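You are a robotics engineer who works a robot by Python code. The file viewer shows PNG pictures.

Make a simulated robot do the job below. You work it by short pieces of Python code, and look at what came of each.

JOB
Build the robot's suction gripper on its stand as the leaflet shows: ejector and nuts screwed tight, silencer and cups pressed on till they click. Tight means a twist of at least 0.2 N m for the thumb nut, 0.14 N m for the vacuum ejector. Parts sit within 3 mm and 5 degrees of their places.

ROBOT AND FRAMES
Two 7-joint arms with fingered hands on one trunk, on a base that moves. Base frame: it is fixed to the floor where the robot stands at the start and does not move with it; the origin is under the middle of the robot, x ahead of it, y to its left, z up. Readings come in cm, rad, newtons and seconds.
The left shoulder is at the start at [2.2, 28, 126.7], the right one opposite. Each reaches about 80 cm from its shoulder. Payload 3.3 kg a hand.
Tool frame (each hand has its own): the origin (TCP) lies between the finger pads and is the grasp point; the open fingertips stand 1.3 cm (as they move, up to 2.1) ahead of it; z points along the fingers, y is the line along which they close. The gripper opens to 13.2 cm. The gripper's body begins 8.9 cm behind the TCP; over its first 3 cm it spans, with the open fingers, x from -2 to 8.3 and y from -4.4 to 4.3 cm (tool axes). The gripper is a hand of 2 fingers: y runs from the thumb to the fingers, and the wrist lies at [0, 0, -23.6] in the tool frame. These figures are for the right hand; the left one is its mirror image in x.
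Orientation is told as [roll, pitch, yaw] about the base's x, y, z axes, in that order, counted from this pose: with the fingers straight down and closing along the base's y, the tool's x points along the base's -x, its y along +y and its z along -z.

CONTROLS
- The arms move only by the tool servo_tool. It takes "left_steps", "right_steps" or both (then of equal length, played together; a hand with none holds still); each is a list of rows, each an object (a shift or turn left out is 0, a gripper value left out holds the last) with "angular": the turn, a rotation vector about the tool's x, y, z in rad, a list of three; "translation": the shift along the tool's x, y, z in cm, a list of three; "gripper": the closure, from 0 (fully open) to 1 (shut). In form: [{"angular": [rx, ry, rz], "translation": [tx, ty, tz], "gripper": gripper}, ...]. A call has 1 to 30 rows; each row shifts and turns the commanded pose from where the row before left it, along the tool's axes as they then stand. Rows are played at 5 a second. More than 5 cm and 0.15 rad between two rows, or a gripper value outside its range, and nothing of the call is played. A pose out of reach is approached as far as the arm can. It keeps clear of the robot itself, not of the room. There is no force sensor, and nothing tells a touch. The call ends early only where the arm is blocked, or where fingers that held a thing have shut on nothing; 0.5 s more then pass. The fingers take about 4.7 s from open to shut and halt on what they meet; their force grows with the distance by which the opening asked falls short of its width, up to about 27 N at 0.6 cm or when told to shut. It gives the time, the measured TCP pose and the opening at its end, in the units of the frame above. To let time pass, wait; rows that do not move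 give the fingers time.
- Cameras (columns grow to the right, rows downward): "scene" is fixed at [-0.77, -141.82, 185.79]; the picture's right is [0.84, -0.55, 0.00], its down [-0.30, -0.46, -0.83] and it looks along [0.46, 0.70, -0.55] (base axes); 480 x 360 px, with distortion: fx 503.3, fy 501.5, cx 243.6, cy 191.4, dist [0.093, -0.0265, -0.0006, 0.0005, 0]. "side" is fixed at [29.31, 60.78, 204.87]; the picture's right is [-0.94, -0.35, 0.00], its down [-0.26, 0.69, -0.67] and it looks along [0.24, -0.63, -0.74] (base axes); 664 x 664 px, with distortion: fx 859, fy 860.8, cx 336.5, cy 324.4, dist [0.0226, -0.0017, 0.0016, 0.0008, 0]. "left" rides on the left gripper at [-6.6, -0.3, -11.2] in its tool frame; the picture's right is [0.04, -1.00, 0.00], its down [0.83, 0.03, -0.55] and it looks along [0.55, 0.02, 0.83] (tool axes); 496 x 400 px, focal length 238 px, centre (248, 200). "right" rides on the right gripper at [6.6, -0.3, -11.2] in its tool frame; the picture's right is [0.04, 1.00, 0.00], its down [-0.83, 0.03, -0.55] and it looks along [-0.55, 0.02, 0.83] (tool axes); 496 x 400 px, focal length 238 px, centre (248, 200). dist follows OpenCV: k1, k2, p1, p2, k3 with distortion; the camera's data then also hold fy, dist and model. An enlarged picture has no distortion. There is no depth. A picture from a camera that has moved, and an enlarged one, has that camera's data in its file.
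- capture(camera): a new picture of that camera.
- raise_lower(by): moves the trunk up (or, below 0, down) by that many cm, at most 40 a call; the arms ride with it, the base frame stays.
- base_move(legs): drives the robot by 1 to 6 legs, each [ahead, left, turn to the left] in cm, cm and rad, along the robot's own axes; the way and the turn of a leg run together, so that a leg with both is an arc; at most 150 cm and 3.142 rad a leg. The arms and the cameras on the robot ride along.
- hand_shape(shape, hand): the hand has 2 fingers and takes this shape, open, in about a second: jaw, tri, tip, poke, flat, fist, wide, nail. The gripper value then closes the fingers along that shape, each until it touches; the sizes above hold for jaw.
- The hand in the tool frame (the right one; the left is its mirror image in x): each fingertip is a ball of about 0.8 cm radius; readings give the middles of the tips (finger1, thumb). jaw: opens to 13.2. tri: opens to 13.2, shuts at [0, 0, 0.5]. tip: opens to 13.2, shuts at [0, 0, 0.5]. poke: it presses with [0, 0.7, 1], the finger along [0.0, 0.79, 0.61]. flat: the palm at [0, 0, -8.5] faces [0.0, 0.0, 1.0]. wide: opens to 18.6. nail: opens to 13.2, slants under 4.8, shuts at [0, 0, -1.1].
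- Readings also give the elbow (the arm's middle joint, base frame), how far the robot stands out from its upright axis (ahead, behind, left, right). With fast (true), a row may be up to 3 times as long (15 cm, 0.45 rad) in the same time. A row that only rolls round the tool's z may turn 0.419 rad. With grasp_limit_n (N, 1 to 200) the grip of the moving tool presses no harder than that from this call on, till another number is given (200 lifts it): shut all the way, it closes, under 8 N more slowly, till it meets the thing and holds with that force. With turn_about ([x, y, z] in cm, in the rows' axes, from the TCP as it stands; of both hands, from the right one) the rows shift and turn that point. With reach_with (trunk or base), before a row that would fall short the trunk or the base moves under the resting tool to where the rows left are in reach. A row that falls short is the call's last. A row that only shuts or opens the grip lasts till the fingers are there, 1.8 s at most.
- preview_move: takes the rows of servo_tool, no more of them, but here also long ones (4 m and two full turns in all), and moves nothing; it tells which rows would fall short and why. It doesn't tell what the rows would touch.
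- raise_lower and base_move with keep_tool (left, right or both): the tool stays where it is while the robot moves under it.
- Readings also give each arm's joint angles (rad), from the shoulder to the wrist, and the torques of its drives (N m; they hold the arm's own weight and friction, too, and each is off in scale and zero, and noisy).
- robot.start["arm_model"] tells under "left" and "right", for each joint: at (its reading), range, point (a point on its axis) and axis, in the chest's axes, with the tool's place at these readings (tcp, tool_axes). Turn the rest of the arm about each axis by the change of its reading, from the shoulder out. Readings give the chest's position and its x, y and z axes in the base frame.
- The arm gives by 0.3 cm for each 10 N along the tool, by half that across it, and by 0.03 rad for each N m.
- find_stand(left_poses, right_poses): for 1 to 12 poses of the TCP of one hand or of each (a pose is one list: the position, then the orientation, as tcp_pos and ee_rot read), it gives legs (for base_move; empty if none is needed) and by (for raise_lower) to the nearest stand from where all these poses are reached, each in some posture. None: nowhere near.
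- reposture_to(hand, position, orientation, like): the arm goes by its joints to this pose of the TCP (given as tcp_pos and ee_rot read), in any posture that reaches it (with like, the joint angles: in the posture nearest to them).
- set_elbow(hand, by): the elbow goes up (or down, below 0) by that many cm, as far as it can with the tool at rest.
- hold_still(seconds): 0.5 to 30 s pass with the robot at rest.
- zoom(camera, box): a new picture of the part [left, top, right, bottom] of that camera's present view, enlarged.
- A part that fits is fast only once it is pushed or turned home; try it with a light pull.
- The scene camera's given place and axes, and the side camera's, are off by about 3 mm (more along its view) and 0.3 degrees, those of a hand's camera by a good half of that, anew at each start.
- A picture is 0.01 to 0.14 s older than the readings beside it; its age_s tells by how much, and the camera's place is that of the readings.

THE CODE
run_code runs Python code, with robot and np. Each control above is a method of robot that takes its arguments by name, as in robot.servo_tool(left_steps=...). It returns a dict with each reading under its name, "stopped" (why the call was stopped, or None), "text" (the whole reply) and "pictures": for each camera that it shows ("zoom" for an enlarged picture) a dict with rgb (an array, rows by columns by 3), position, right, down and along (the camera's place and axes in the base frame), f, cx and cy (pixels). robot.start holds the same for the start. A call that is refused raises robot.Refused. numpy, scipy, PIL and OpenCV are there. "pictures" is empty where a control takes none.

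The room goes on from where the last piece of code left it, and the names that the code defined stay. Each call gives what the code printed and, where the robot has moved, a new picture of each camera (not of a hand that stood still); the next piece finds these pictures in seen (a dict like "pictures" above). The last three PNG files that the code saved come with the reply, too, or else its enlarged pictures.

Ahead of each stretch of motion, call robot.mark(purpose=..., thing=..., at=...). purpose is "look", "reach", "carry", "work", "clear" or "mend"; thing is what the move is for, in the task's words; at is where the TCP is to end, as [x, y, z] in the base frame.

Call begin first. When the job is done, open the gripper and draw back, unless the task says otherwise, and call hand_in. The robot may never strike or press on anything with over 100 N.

Request:
begin()

```text
The code runs in /workdir/runs/start0.
clock: 0.0
left_tcp_pos: [38.95, 12.31, 122.46]
left_ee_rot: [0.0, 0.001, 0.0]
left_finger_gap: 13.2
left_shape: jaw
left_fingertips: [[-0.03, 7.43, 0.52], [-0.04, -7.43, 0.47]]
left_joint angles: [2.525, -0.009, -2.133, 1.304, -1.381, 1.044, -2.011]
left_joint torques: [11.65, 2.7, 2.47, -4.69, 0.04, -0.1, -0.1]
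left_elbow: [20.38, 25.13, 149.41]
right_tcp_pos: [37.21, -17.25, 120.95]
right_ee_rot: [0.0, 0.001, 0.0]
right_finger_gap: 13.17
right_shape: jaw
right_fingertips: [[-0.11, 7.37, 0.46], [0.01, -7.37, 0.48]]
right_joint angles: [2.475, 0.237, -1.969, 1.566, -1.461, 0.857, 1.197]
right_joint torques: [10.47, 0.78, 4.04, -4.59, -0.02, 0.07, 0.02]
right_elbow: [21.38, -32.3, 148.65]
trunk travel left (down, up): [-54.8, 21.3]
robot x, y, heading: [0.03, 0.3, -0.003]
stands out: [48.2, 28.0, 34.2, 39.1]
chest position: [0.6, -0.0, 126.65]
chest axes: [[0.9999, 0.0, -0.0144], [0.0, 1.0, 0.0004], [0.0144, -0.0004, 0.9999]]
at 0 s; pictures: scene, right, left, side
```

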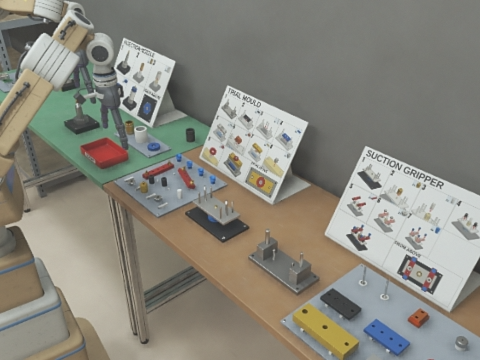

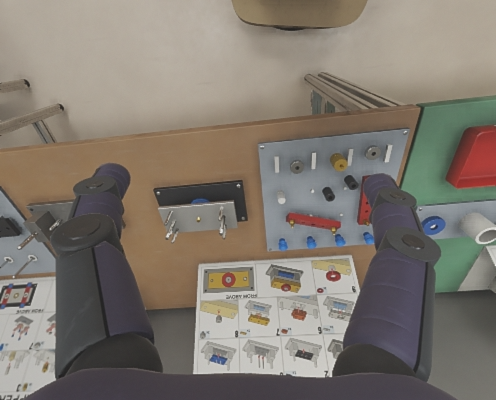

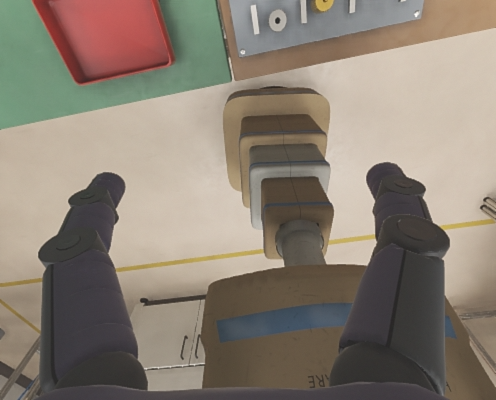

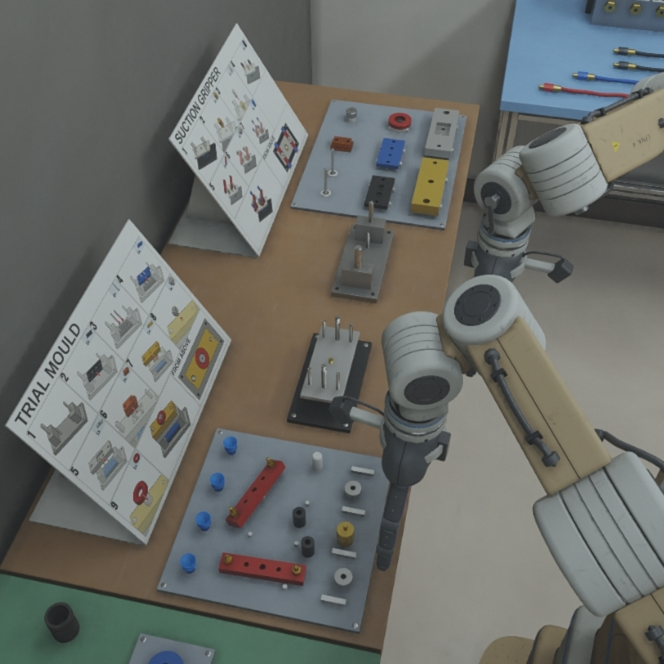

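```python
import cv2
from PIL import Image
r=robot.zoom(camera="scene", box=[320,140,480,315])
print(r["text"]); print({k:v for k,v in r["pictures"]["zoom"].items() if k!="rgb"}, r["pictures"]["zoom"]["rgb"].shape)
r=robot.zoom(camera="side", box=[150,410,410,650])
r=robot.zoom(camera="side", box=[270,300,410,440])
print(robot.start["arm_model"])
```

```text
2.05 times; it has an f, cx and cy of its own
{'position': array([  -0.77, -141.82,  185.79]), 'right': array([ 0.8378, -0.546 ,  0.    ]), 'down': array([-0.3018, -0.463 , -0.8334]), 'along': array([ 0.4551,  0.6982, -0.5527]), 'f': 1033.6, 'cx': -44.1, 'cy': 105.4, 'age_s': 0.091} (358, 480, 3)
{'left': {'at': [2.52549, -0.00873, -2.13314, 1.30411, -1.38021, 1.04301, -2.01149], 'range': [[-1.15192, 2.96706], [-0.40143, 2.56563], [-2.56563, 2.56563], [0.03491, 2.51327], [-1.46608, 1.46608], [-2.00713, 2.00713], [-3.00197, 3.00197]], 'point': [[1.55, 21.46, 0.08], [1.55, 28.07, 0.08], [6.57, 28.0, 7.23], [19.51, 25.43, 23.02], [32.01, 9.83, 23.8], [37.61, 12.44, 20.33], [37.7, 12.44, 14.83]], 'axis': [[0.0, -1.0, 0.0004], [-0.8182, 0.0002, 0.5749], [-0.5749, 0.0084, -0.8182], [0.6949, 0.533, -0.4828], [-0.4407, -0.2149, -0.8715], [-0.4264, 0.9045, -0.0074], [-0.0171, 0.0001, 0.9999]], 'slides': [False, False, False, False, False, False, False], 'tcp': [38.01, 12.44, -3.31], 'tool_axes': [[-0.9999, 0.0001, -0.0171], [0.0001, 1.0, -0.0001], [0.0171, -0.0001, -0.9999]]}, 'right': {'at': [2.47523, 0.23719, -1.96856, 1.56591, -1.46119, 0.85713, 1.19677], 'range': [[-1.15192, 2.96706], [-0.40143, 2.56563], [-2.56563, 2.56563], [0.03491, 2.51327], [-1.46608, 1.46608], [-2.00713, 2.00713], [-3.00197, 3.00197]], 'point': [[1.55, -21.37, 0.1], [1.55, -27.97, 0.1], [6.78, -30.02, 6.8], [20.21, -32.27, 22.22], [30.64, -15.23, 23.12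], [35.7, -17.18, 18.58], [35.8, -17.18, 13.08]], 'axis': [[0.0, -1.0, 0.0004], [0.7882, -0.0002, -0.6154], [0.5982, -0.2347, 0.7663], [-0.6707, 0.3767, 0.6389], [0.596, -0.239, 0.7666], [0.3654, 0.9308, 0.0061], [0.0175, -0.0003, -0.9998]], 'slides': [False, False, False, False, False, False, False], 'tcp': [36.11, -17.19, -5.05], 'tool_axes': [[-0.9998, 0.0002, -0.0175], [0.0002, 1.0, -0.0003], [0.0175, -0.0003, -0.9998]]}}
at 0 s; pictures: 002_zoom.png, 003_zoom.png, 004_zoom.png
```

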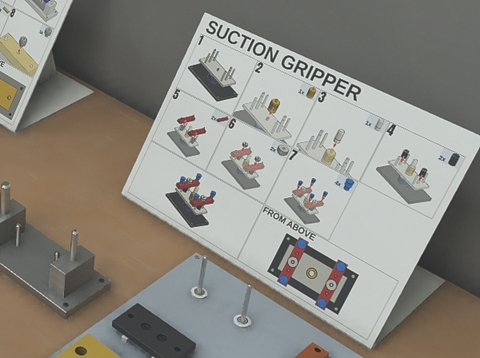

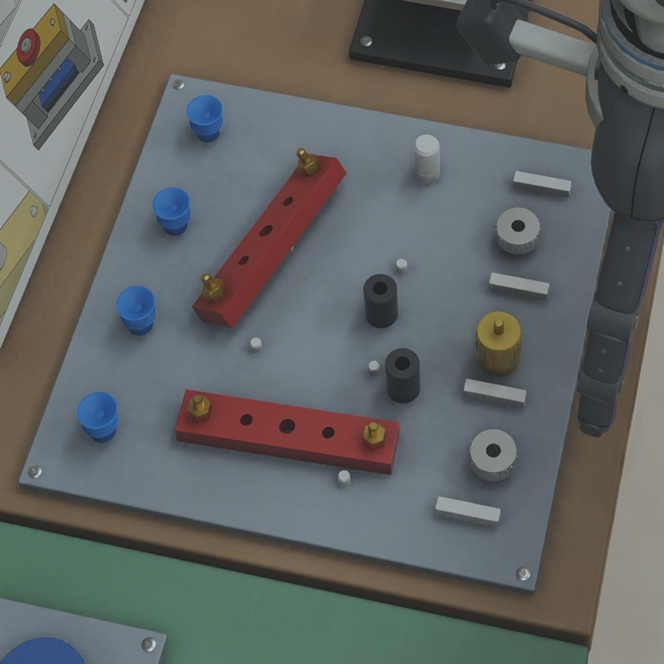

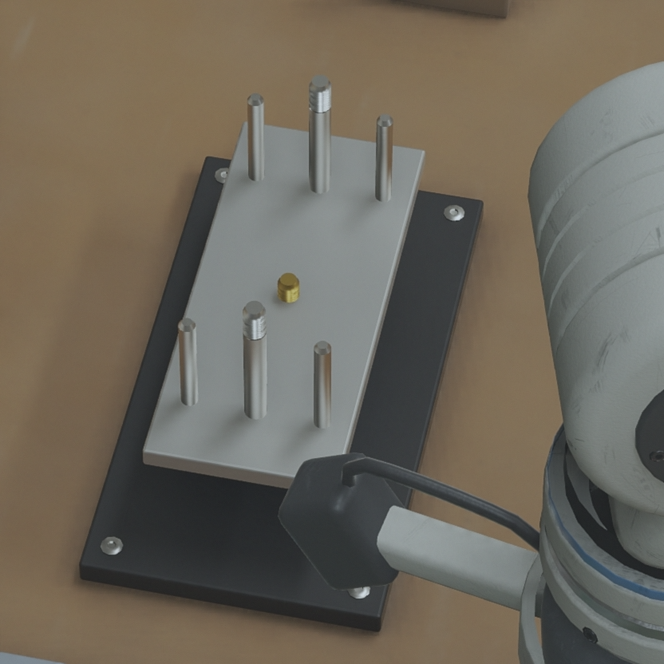

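```python
def Z(cam, box, name=None, scale=1):
    r=robot.zoom(camera=cam, box=box); p=r["pictures"]["zoom"]
    if name:
        im=Image.fromarray(p["rgb"]); 
        if scale!=1: im=im.resize((int(im.width*scale),int(im.height*scale)),Image.LANCZOS)
        im.save(name)
    return p
Z("scene",[345,155,425,215],"a.png",2)
Z("scene",[400,185,480,245],"b.png",2)
Z("scene",[335,190,415,255],"c.png",2)
```

```text
at 0 s; pictures: a.png, b.png, c.png
```

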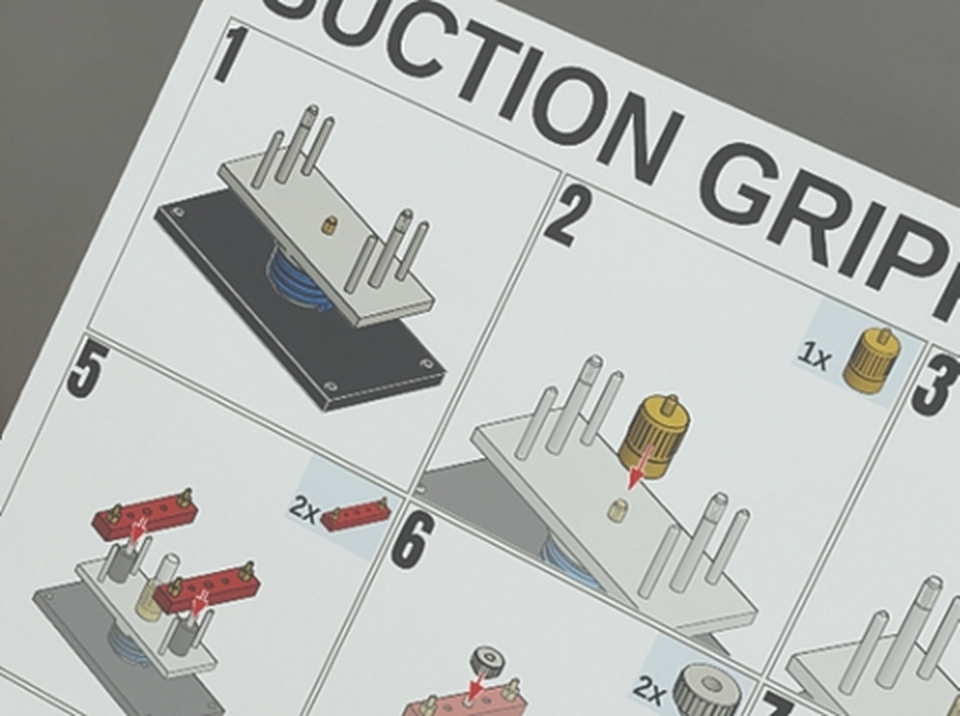

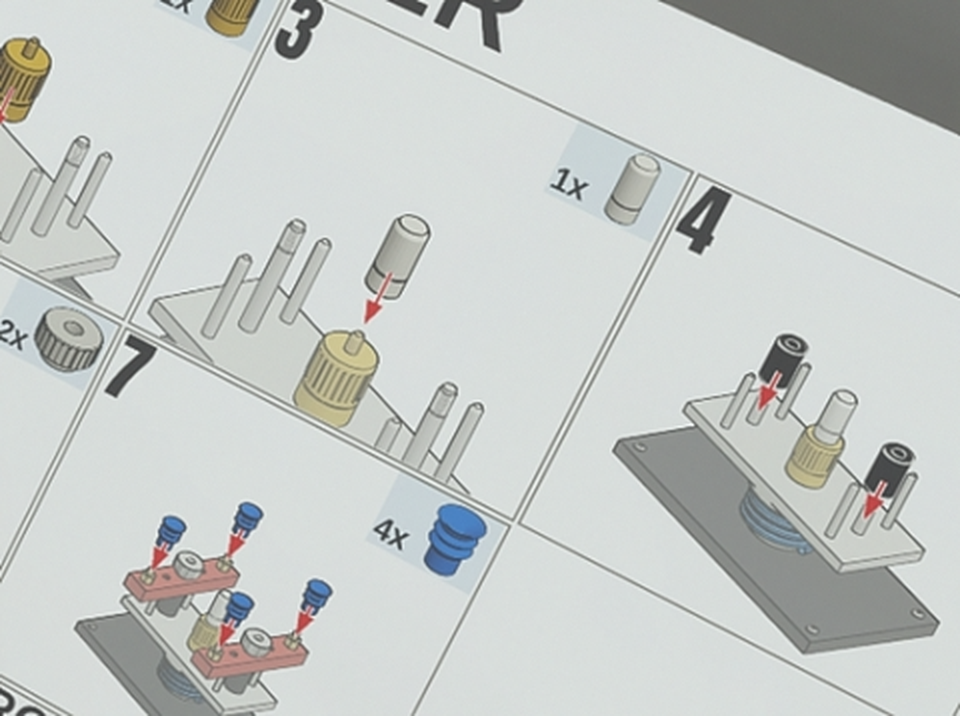

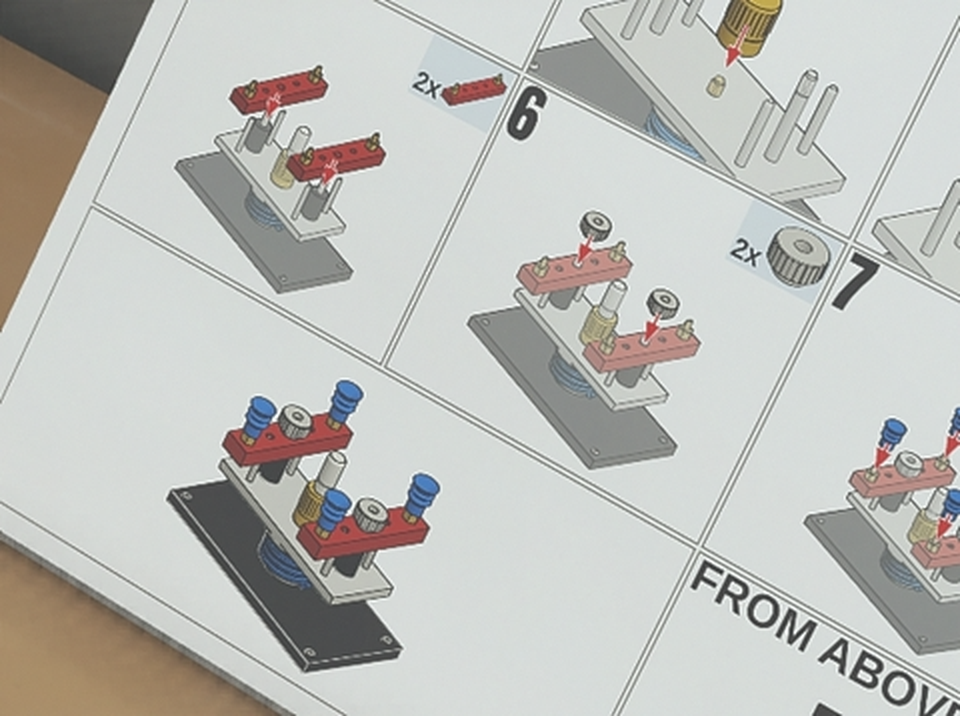

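```python
Z("scene",[380,240,460,300],"a.png",2)
Z("scene",[365,200,445,260],"b.png",2)
Z("side",[165,20,315,260],"c.png",1.5)
```

```text
at 0 s; pictures: a.png, b.png, c.png
```

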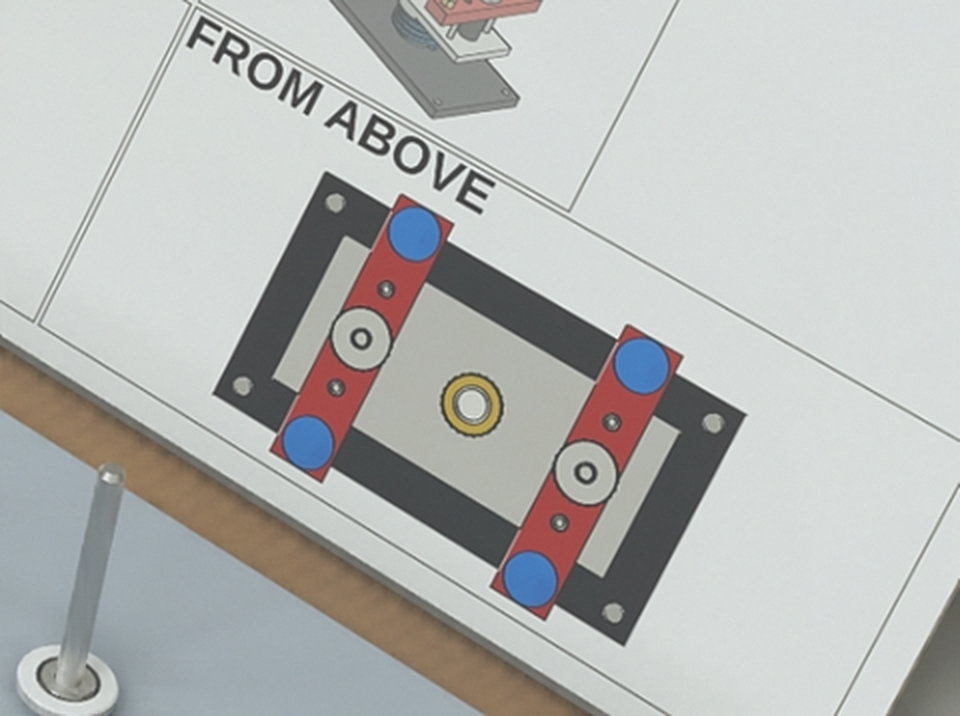

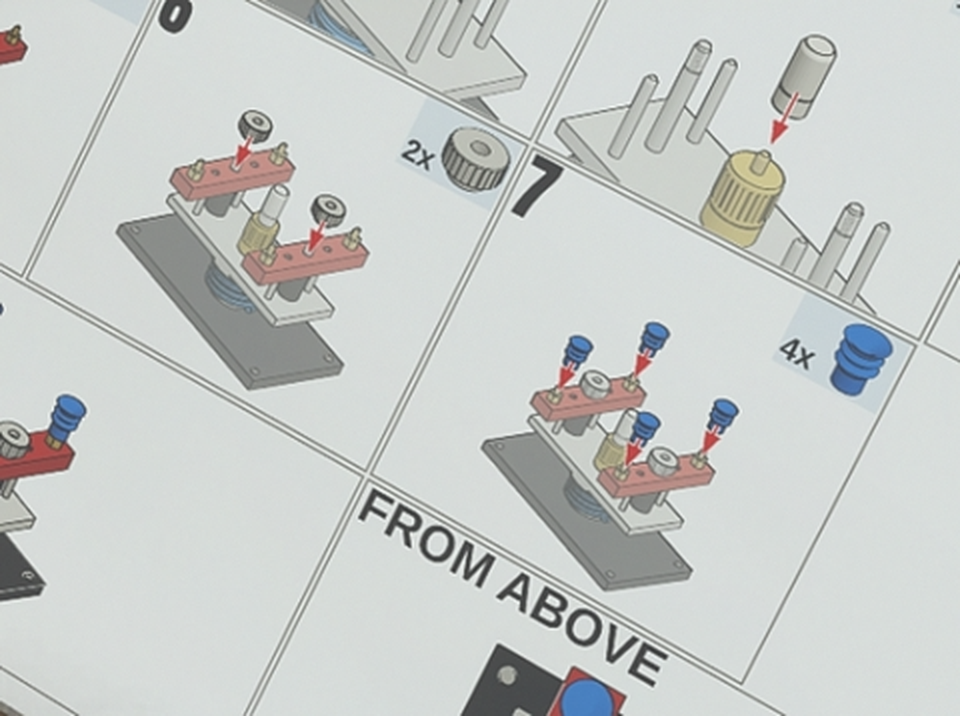

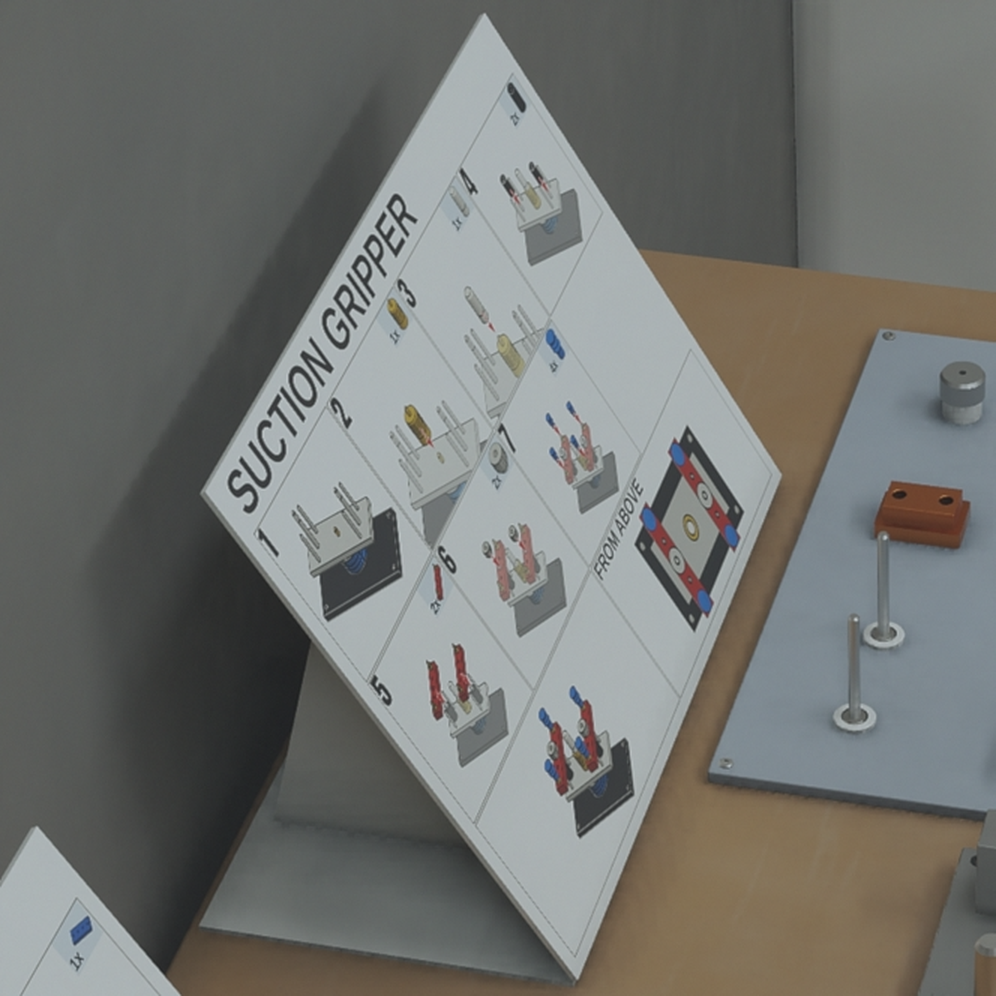

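```python
P={}
P['s1']=Z("side",[280,440,390,550],"a.png",1.5)
P['s2']=Z("side",[275,520,385,630],"b.png",1.5)
P['c1']=Z("scene",[110,160,190,220],"c.png",2)
```

```text
at 0 s; pictures: a.png, b.png, c.png
```

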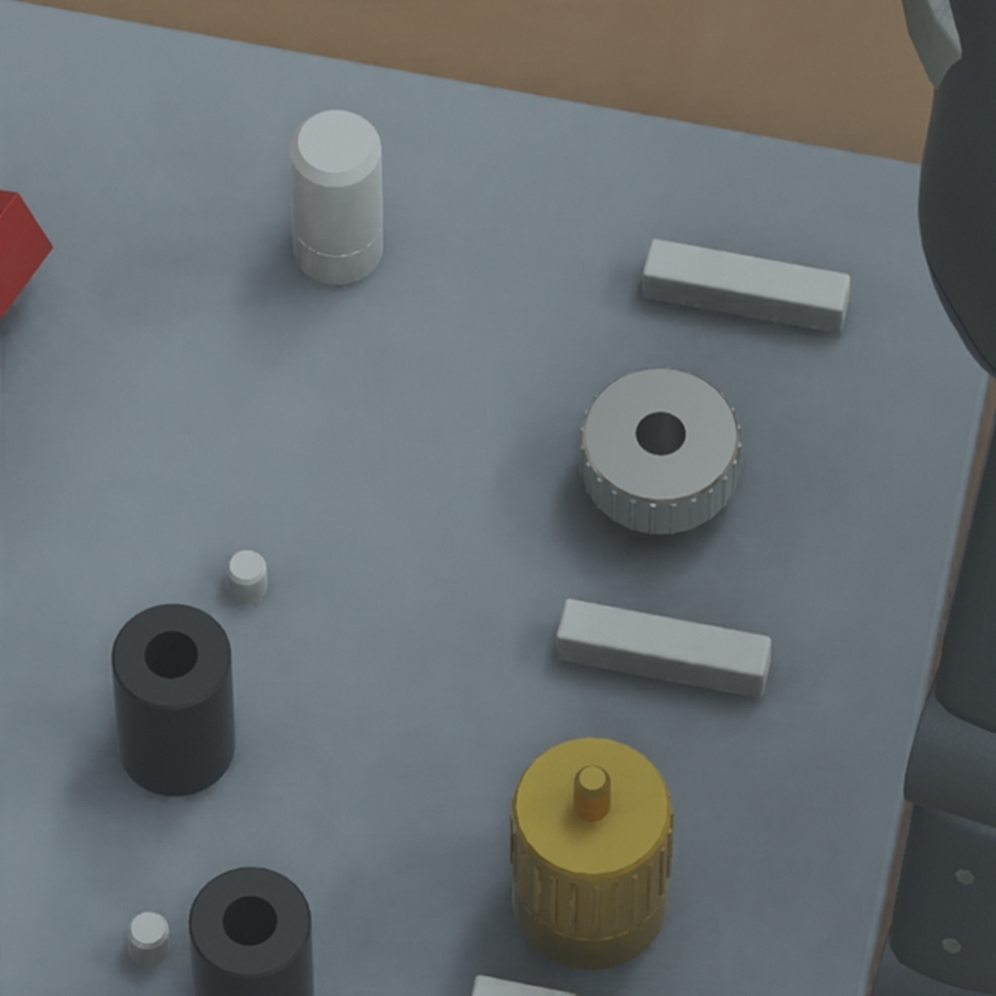

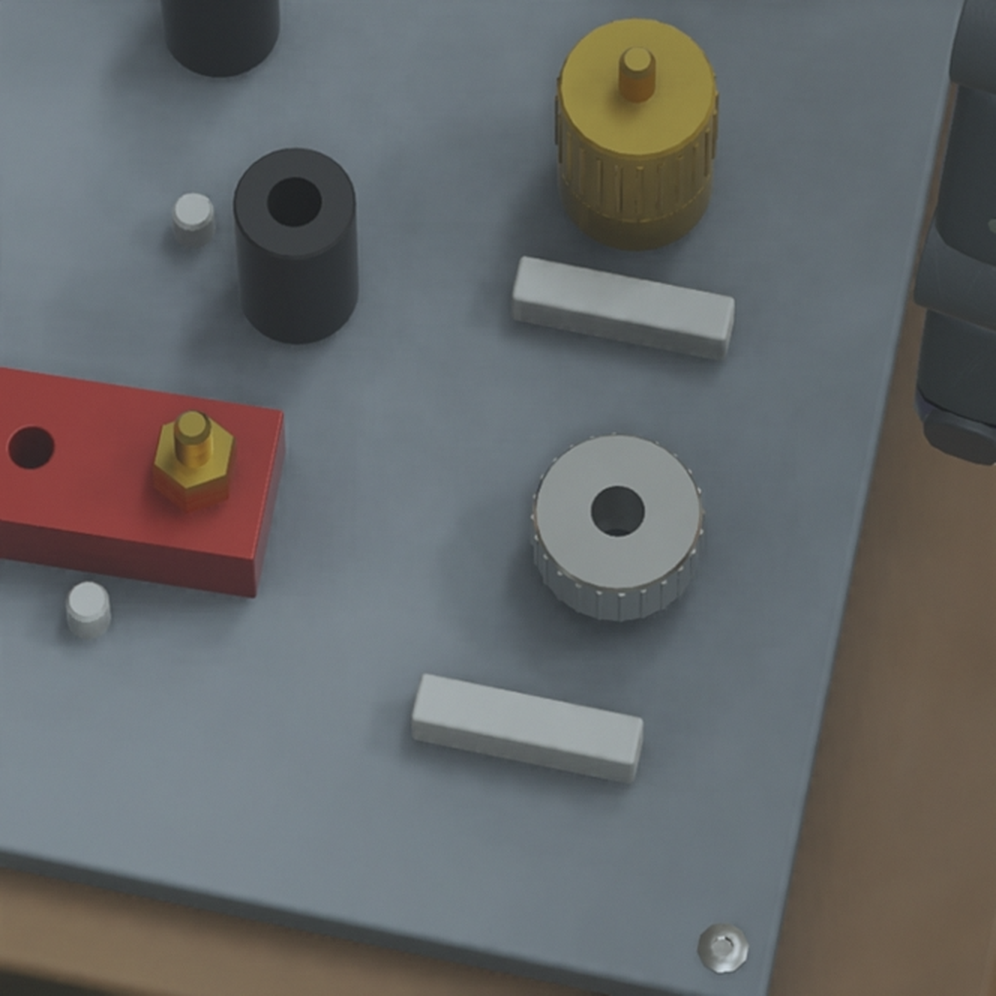

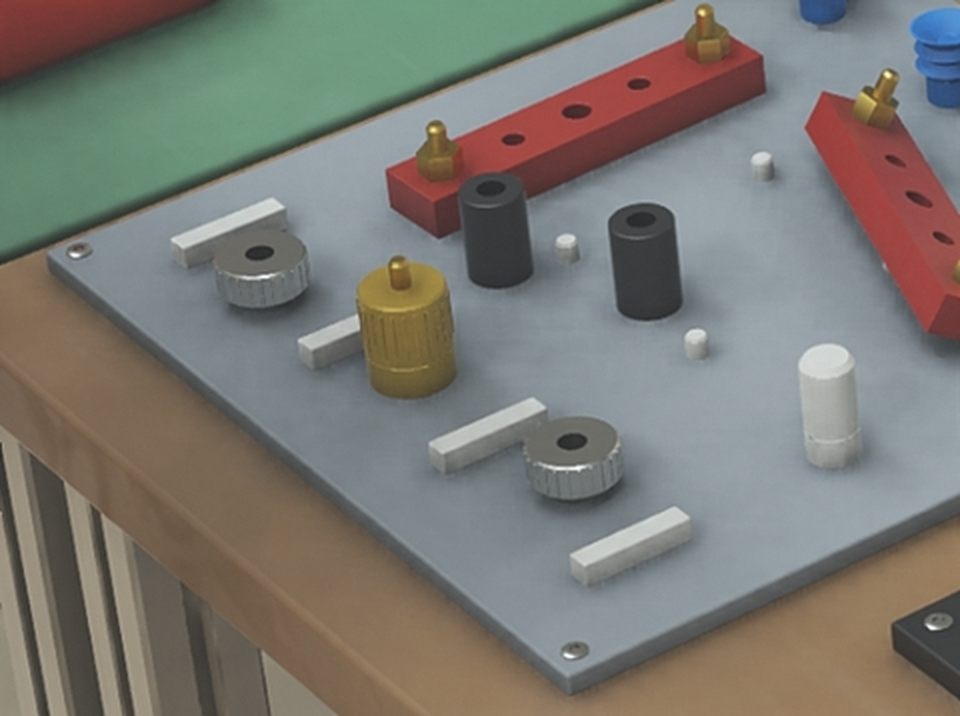

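```python
P['s3']=Z("side",[185,425,295,535],"a.png",1.5)
P['c2']=Z("scene",[150,145,230,205],"b.png",2)
P['c3']=Z("scene",[175,185,255,245],"c.png",2)
```

```text
at 0 s; pictures: a.png, b.png, c.png
```

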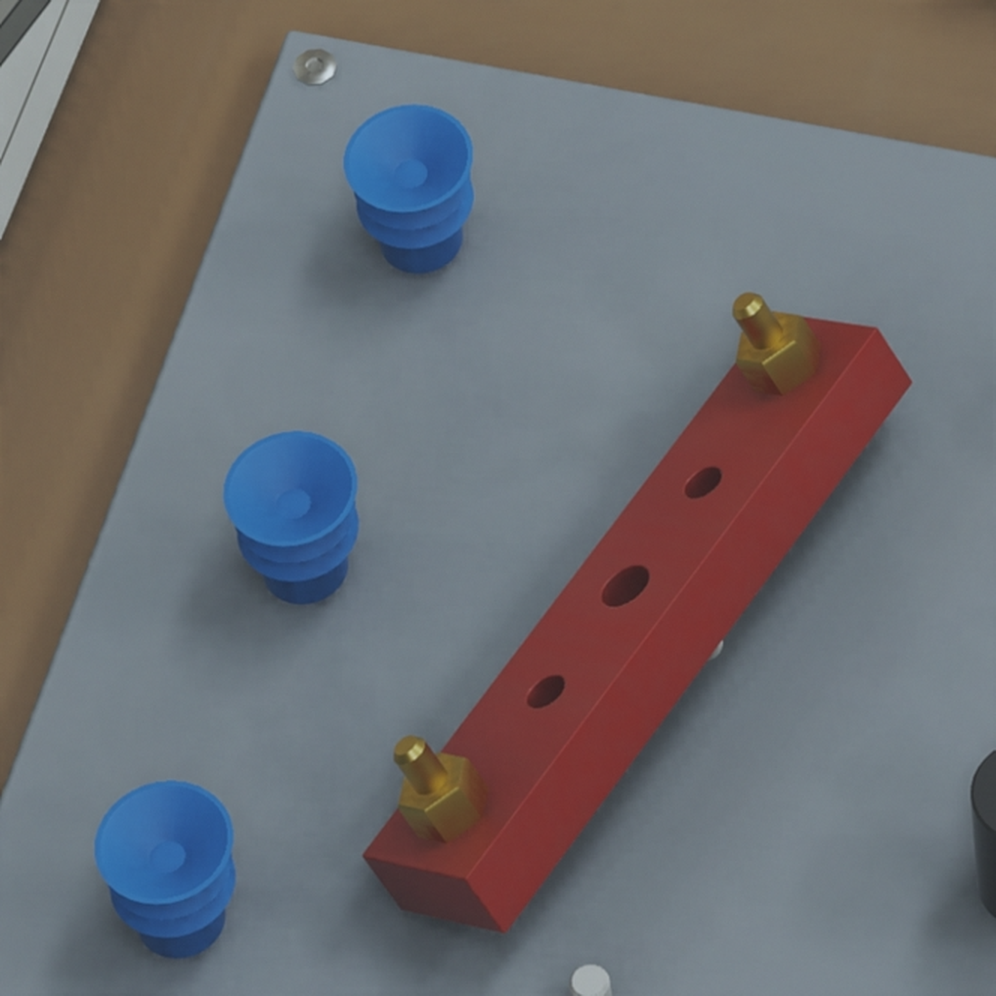

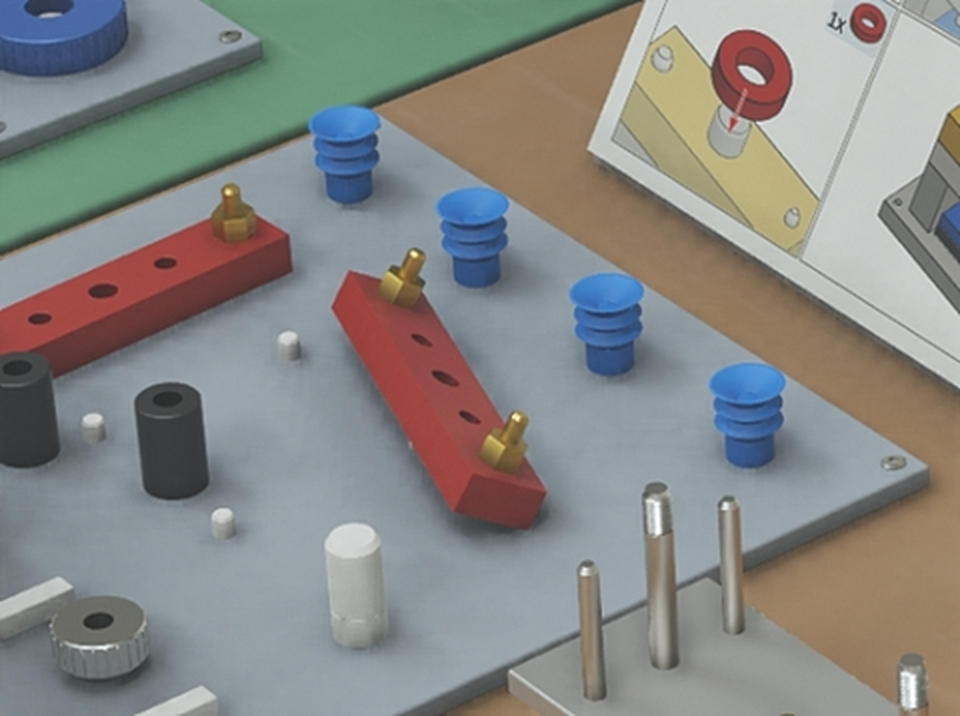

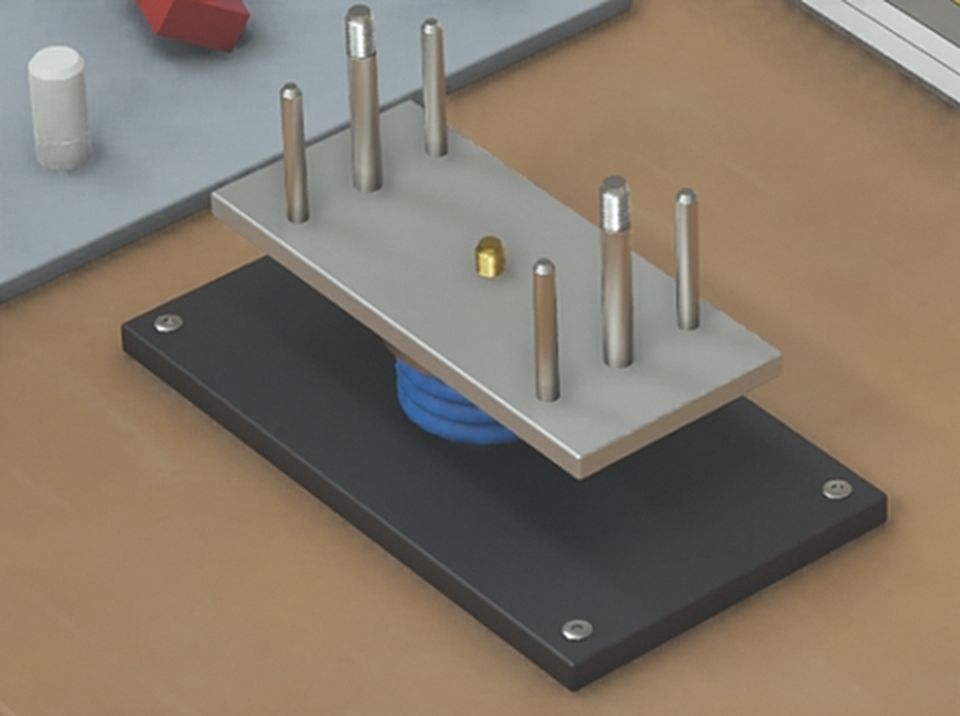

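```python
P['r1']=Z("right",[250,125,420,262],"a.png",2)
P['r2']=Z("right",[148,170,252,254],"b.png",2)
P['s4']=Z("side",[160,500,270,610],"c.png",1.5)
for k in P: print(k,{a:(np.round(b,4) if a!='model' else b) for a,b in P[k].items() if a!='rgb'},P[k]['rgb'].shape)
```

```text
s1 {'position': array([ 29.31,  60.78, 204.87]), 'right': array([-0.9364, -0.3508,  0.    ]), 'down': array([-0.2602,  0.6945, -0.6708]), 'along': array([ 0.2354, -0.6282, -0.7416]), 'f': np.float64(5189.3), 'cx': np.float64(341.2), 'cy': np.float64(-694.1), 'age_s': np.float64(0.103)} (664, 664, 3)
s2 {'position': array([ 29.31,  60.78, 204.87]), 'right': array([-0.9364, -0.3508,  0.    ]), 'down': array([-0.2602,  0.6945, -0.6708]), 'along': array([ 0.2354, -0.6282, -0.7416]), 'f': np.float64(5197.1), 'cx': np.float64(371.4), 'cy': np.float64(-1175.4), 'age_s': np.float64(0.103)} (664, 664, 3)
c1 {'position': array([  -0.77, -141.82,  185.79]), 'right': array([ 0.8378, -0.546 ,  0.    ]), 'down': array([-0.3018, -0.463 , -0.8334]), 'along': array([ 0.4551,  0.6982, -0.5527]), 'f': np.float64(2999.8), 'cx': np.float64(795.3), 'cy': np.float64(187.5), 'age_s': np.float64(0.091)} (358, 480, 3)
s3 {'position': array([ 29.31,  60.78, 204.87]), 'right': array([-0.9364, -0.3508,  0.    ]), 'down': array([-0.2602,  0.6945, -0.6708]), 'along': array([ 0.2354, -0.6282, -0.7416]), 'f': np.float64(5189.3), 'cx': np.float64(914.1), 'cy': np.float64(-604.0), 'age_s': np.float64(0.103)} (664, 664, 3)
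c2 {'position': array([  -0.77, -141.82,  185.79]), 'right': array([ 0.8378, -0.546 ,  0.    ]), 'down': array([-0.3018, -0.463 , -0.8334]), 'along': array([ 0.4551,  0.6982, -0.5527]), 'f': np.float64(2999.8), 'cx': np.float64(558.5), 'cy': np.float64(277.2), 'age_s': np.float64(0.091)} (358, 480, 3)
c3 {'position': array([  -0.77, -141.82,  185.79]), 'right': array([ 0.8378, -0.546 ,  0.    ]), 'down': array([-0.3018, -0.463 , -0.8334]), 'along': array([ 0.4551,  0.6982, -0.5527]), 'f': np.float64(2995.6), 'cx': np.float64(409.7), 'cy': np.float64(38.4), 'age_s': np.float64(0.091)} (358, 480, 3)
r1 {'position': array([ 30.56, -17.61, 132.04]), 'right': array([-4.130e-02,  9.992e-01, -2.000e-04]), 'down': array([0.8321, 0.0346, 0.5534]), 'along': array([ 0.553 ,  0.0227, -0.8329]), 'f': np.float64(695.7), 'cx': np.float64(-5.8), 'cy': np.float64(219.0), 'age_s': np.float64(0.111)} (400, 496, 3)
r2 {'position': array([ 30.56, -17.61, 132.04]), 'right': array([-4.130e-02,  9.992e-01, -2.000e-04]), 'down': array([0.8321, 0.0346, 0.5534]), 'along': array([ 0.553 ,  0.0227, -0.8329]), 'f': np.float64(1135.4), 'cx': np.float64(476.6), 'cy': np.float64(142.9), 'age_s': np.float64(0.111)} (400, 496, 3)
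s4 {'position': array([ 29.31,  60.78, 204.87]), 'right': array([-0.9364, -0.3508,  0.    ]), 'down': array([-0.2602,  0.6945, -0.6708]), 'along': array([ 0.2354, -0.6282, -0.7416]), 'f': np.float64(5193.2), 'cx': np.float64(1065.2), 'cy': np.float64(-1054.3), 'age_s': np.float64(0.103)} (664, 664, 3)
at 0 s; pictures: a.png, b.png, c.png
```

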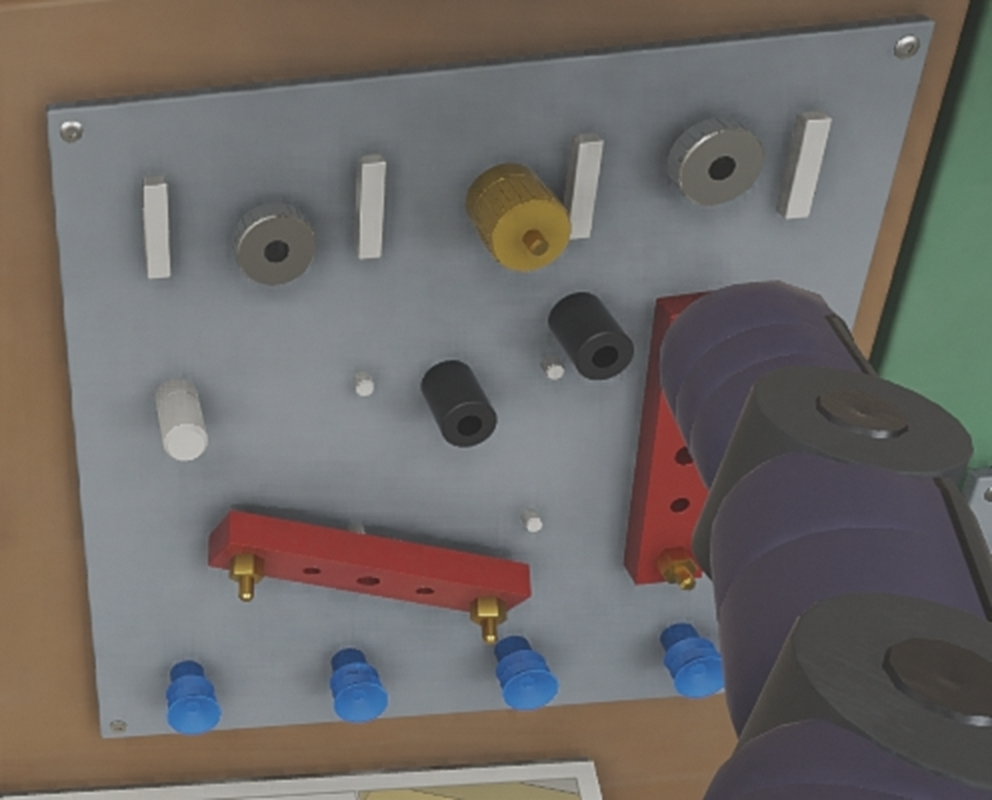

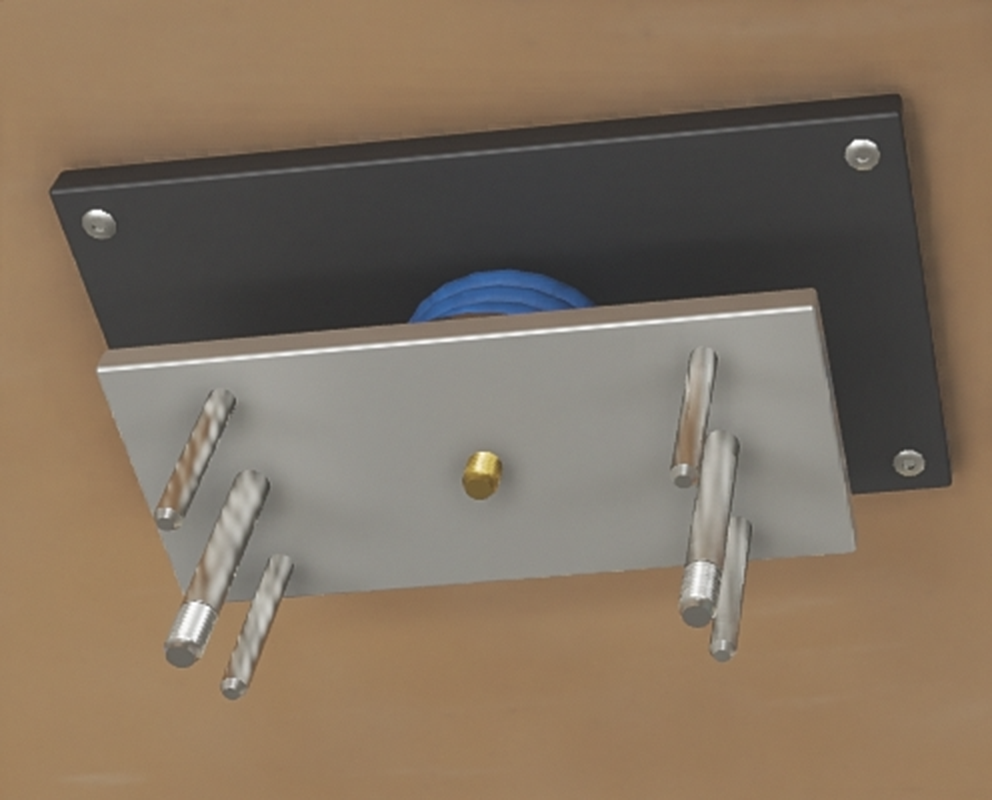

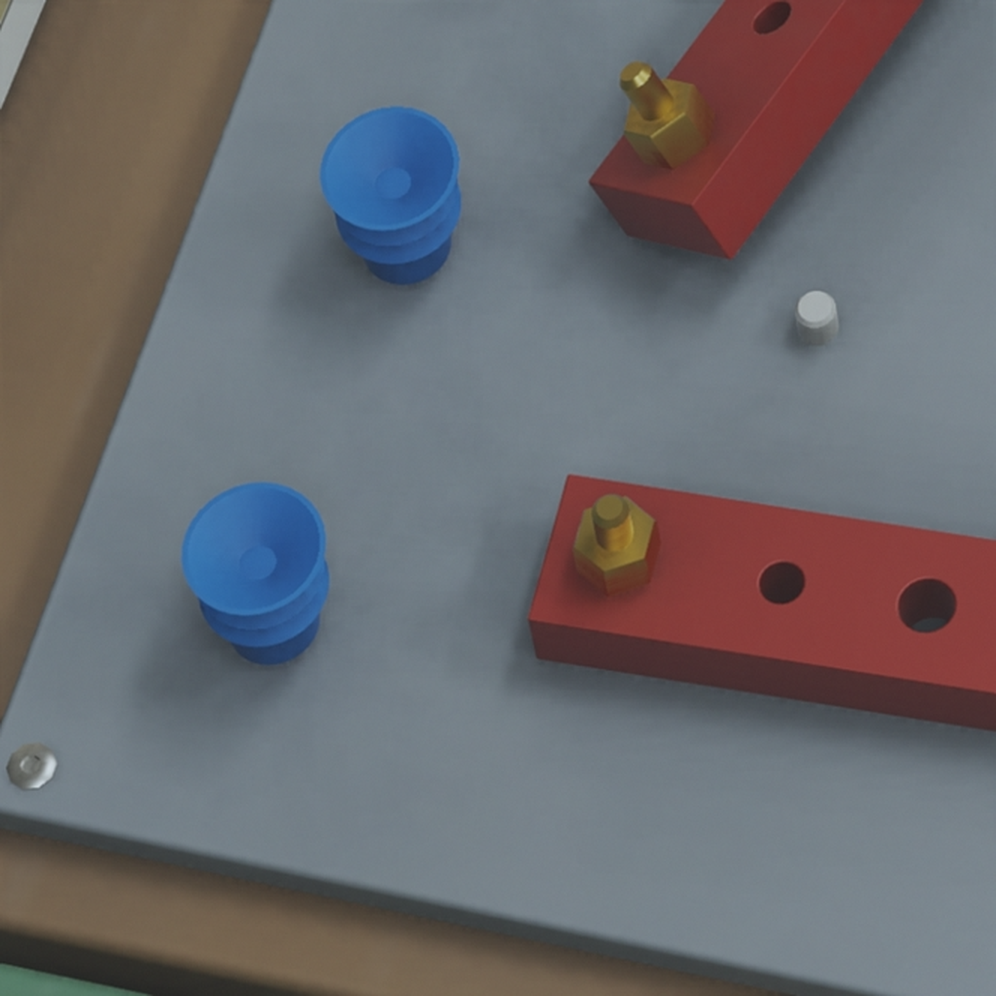

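```python
P['s5']=Z("side",[275,308,385,418],"a.png",1.5)
P['l1']=Z("left",[225,0,345,97],"b.png",2)
P['l2']=Z("left",[315,0,435,97],"c.png",2)
SC={'s':1.5,'c':2,'r':2,'l':2}
def ray(p,u,v,s=1):
    d=np.array(p['along'])+np.array(p['right'])*((u/s-p['cx'])/p['f'])+np.array(p['down'])*((v/s-p['cy'])/p['f'])
    return np.array(p['position'],float), d/np.linalg.norm(d)
def proj(p,X,s=1):
    d=np.array(X,float)-p['position']; z=d@p['along']
    return np.stack([(d@p['right'])/z*p['f']+p['cx'],(d@p['down'])/z*p['f']+p['cy']],-1)*s
def tri(rays):
    A=np.zeros((3,3));b=np.zeros(3)
    for o,d in rays:
        M=np.eye(3)-np.outer(d,d);A+=M;b+=M@o
    X=np.linalg.solve(A,b)
    return X,[np.linalg.norm(np.cross(X-o,d)) for o,d in rays]
def onz(p,u,v,z,s=1):
    o,d=ray(p,u,v,s); return o+d*(z-o[2])/d[2]
print(robot.start.keys())
print(robot.start['right_tcp_pos'],robot.start['right_ee_rot'])
```

```text
dict_keys(['stopped', 'text', 'clock', 'left_tcp_pos', 'left_ee_rot', 'left_finger_gap', 'left_shape', 'left_fingertips', 'left_joint angles', 'left_joint torques', 'left_elbow', 'right_tcp_pos', 'right_ee_rot', 'right_finger_gap', 'right_shape', 'right_fingertips', 'right_joint angles', 'right_joint torques', 'right_elbow', 'trunk travel left (down, up)', 'robot x, y, heading', 'stands out', 'chest position', 'chest axes', 'pictures', 'arm_model'])
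[37.21, -17.25, 120.95] [0.0, 0.001, 0.0]
at 0 s; pictures: a.png, b.png, c.png
```

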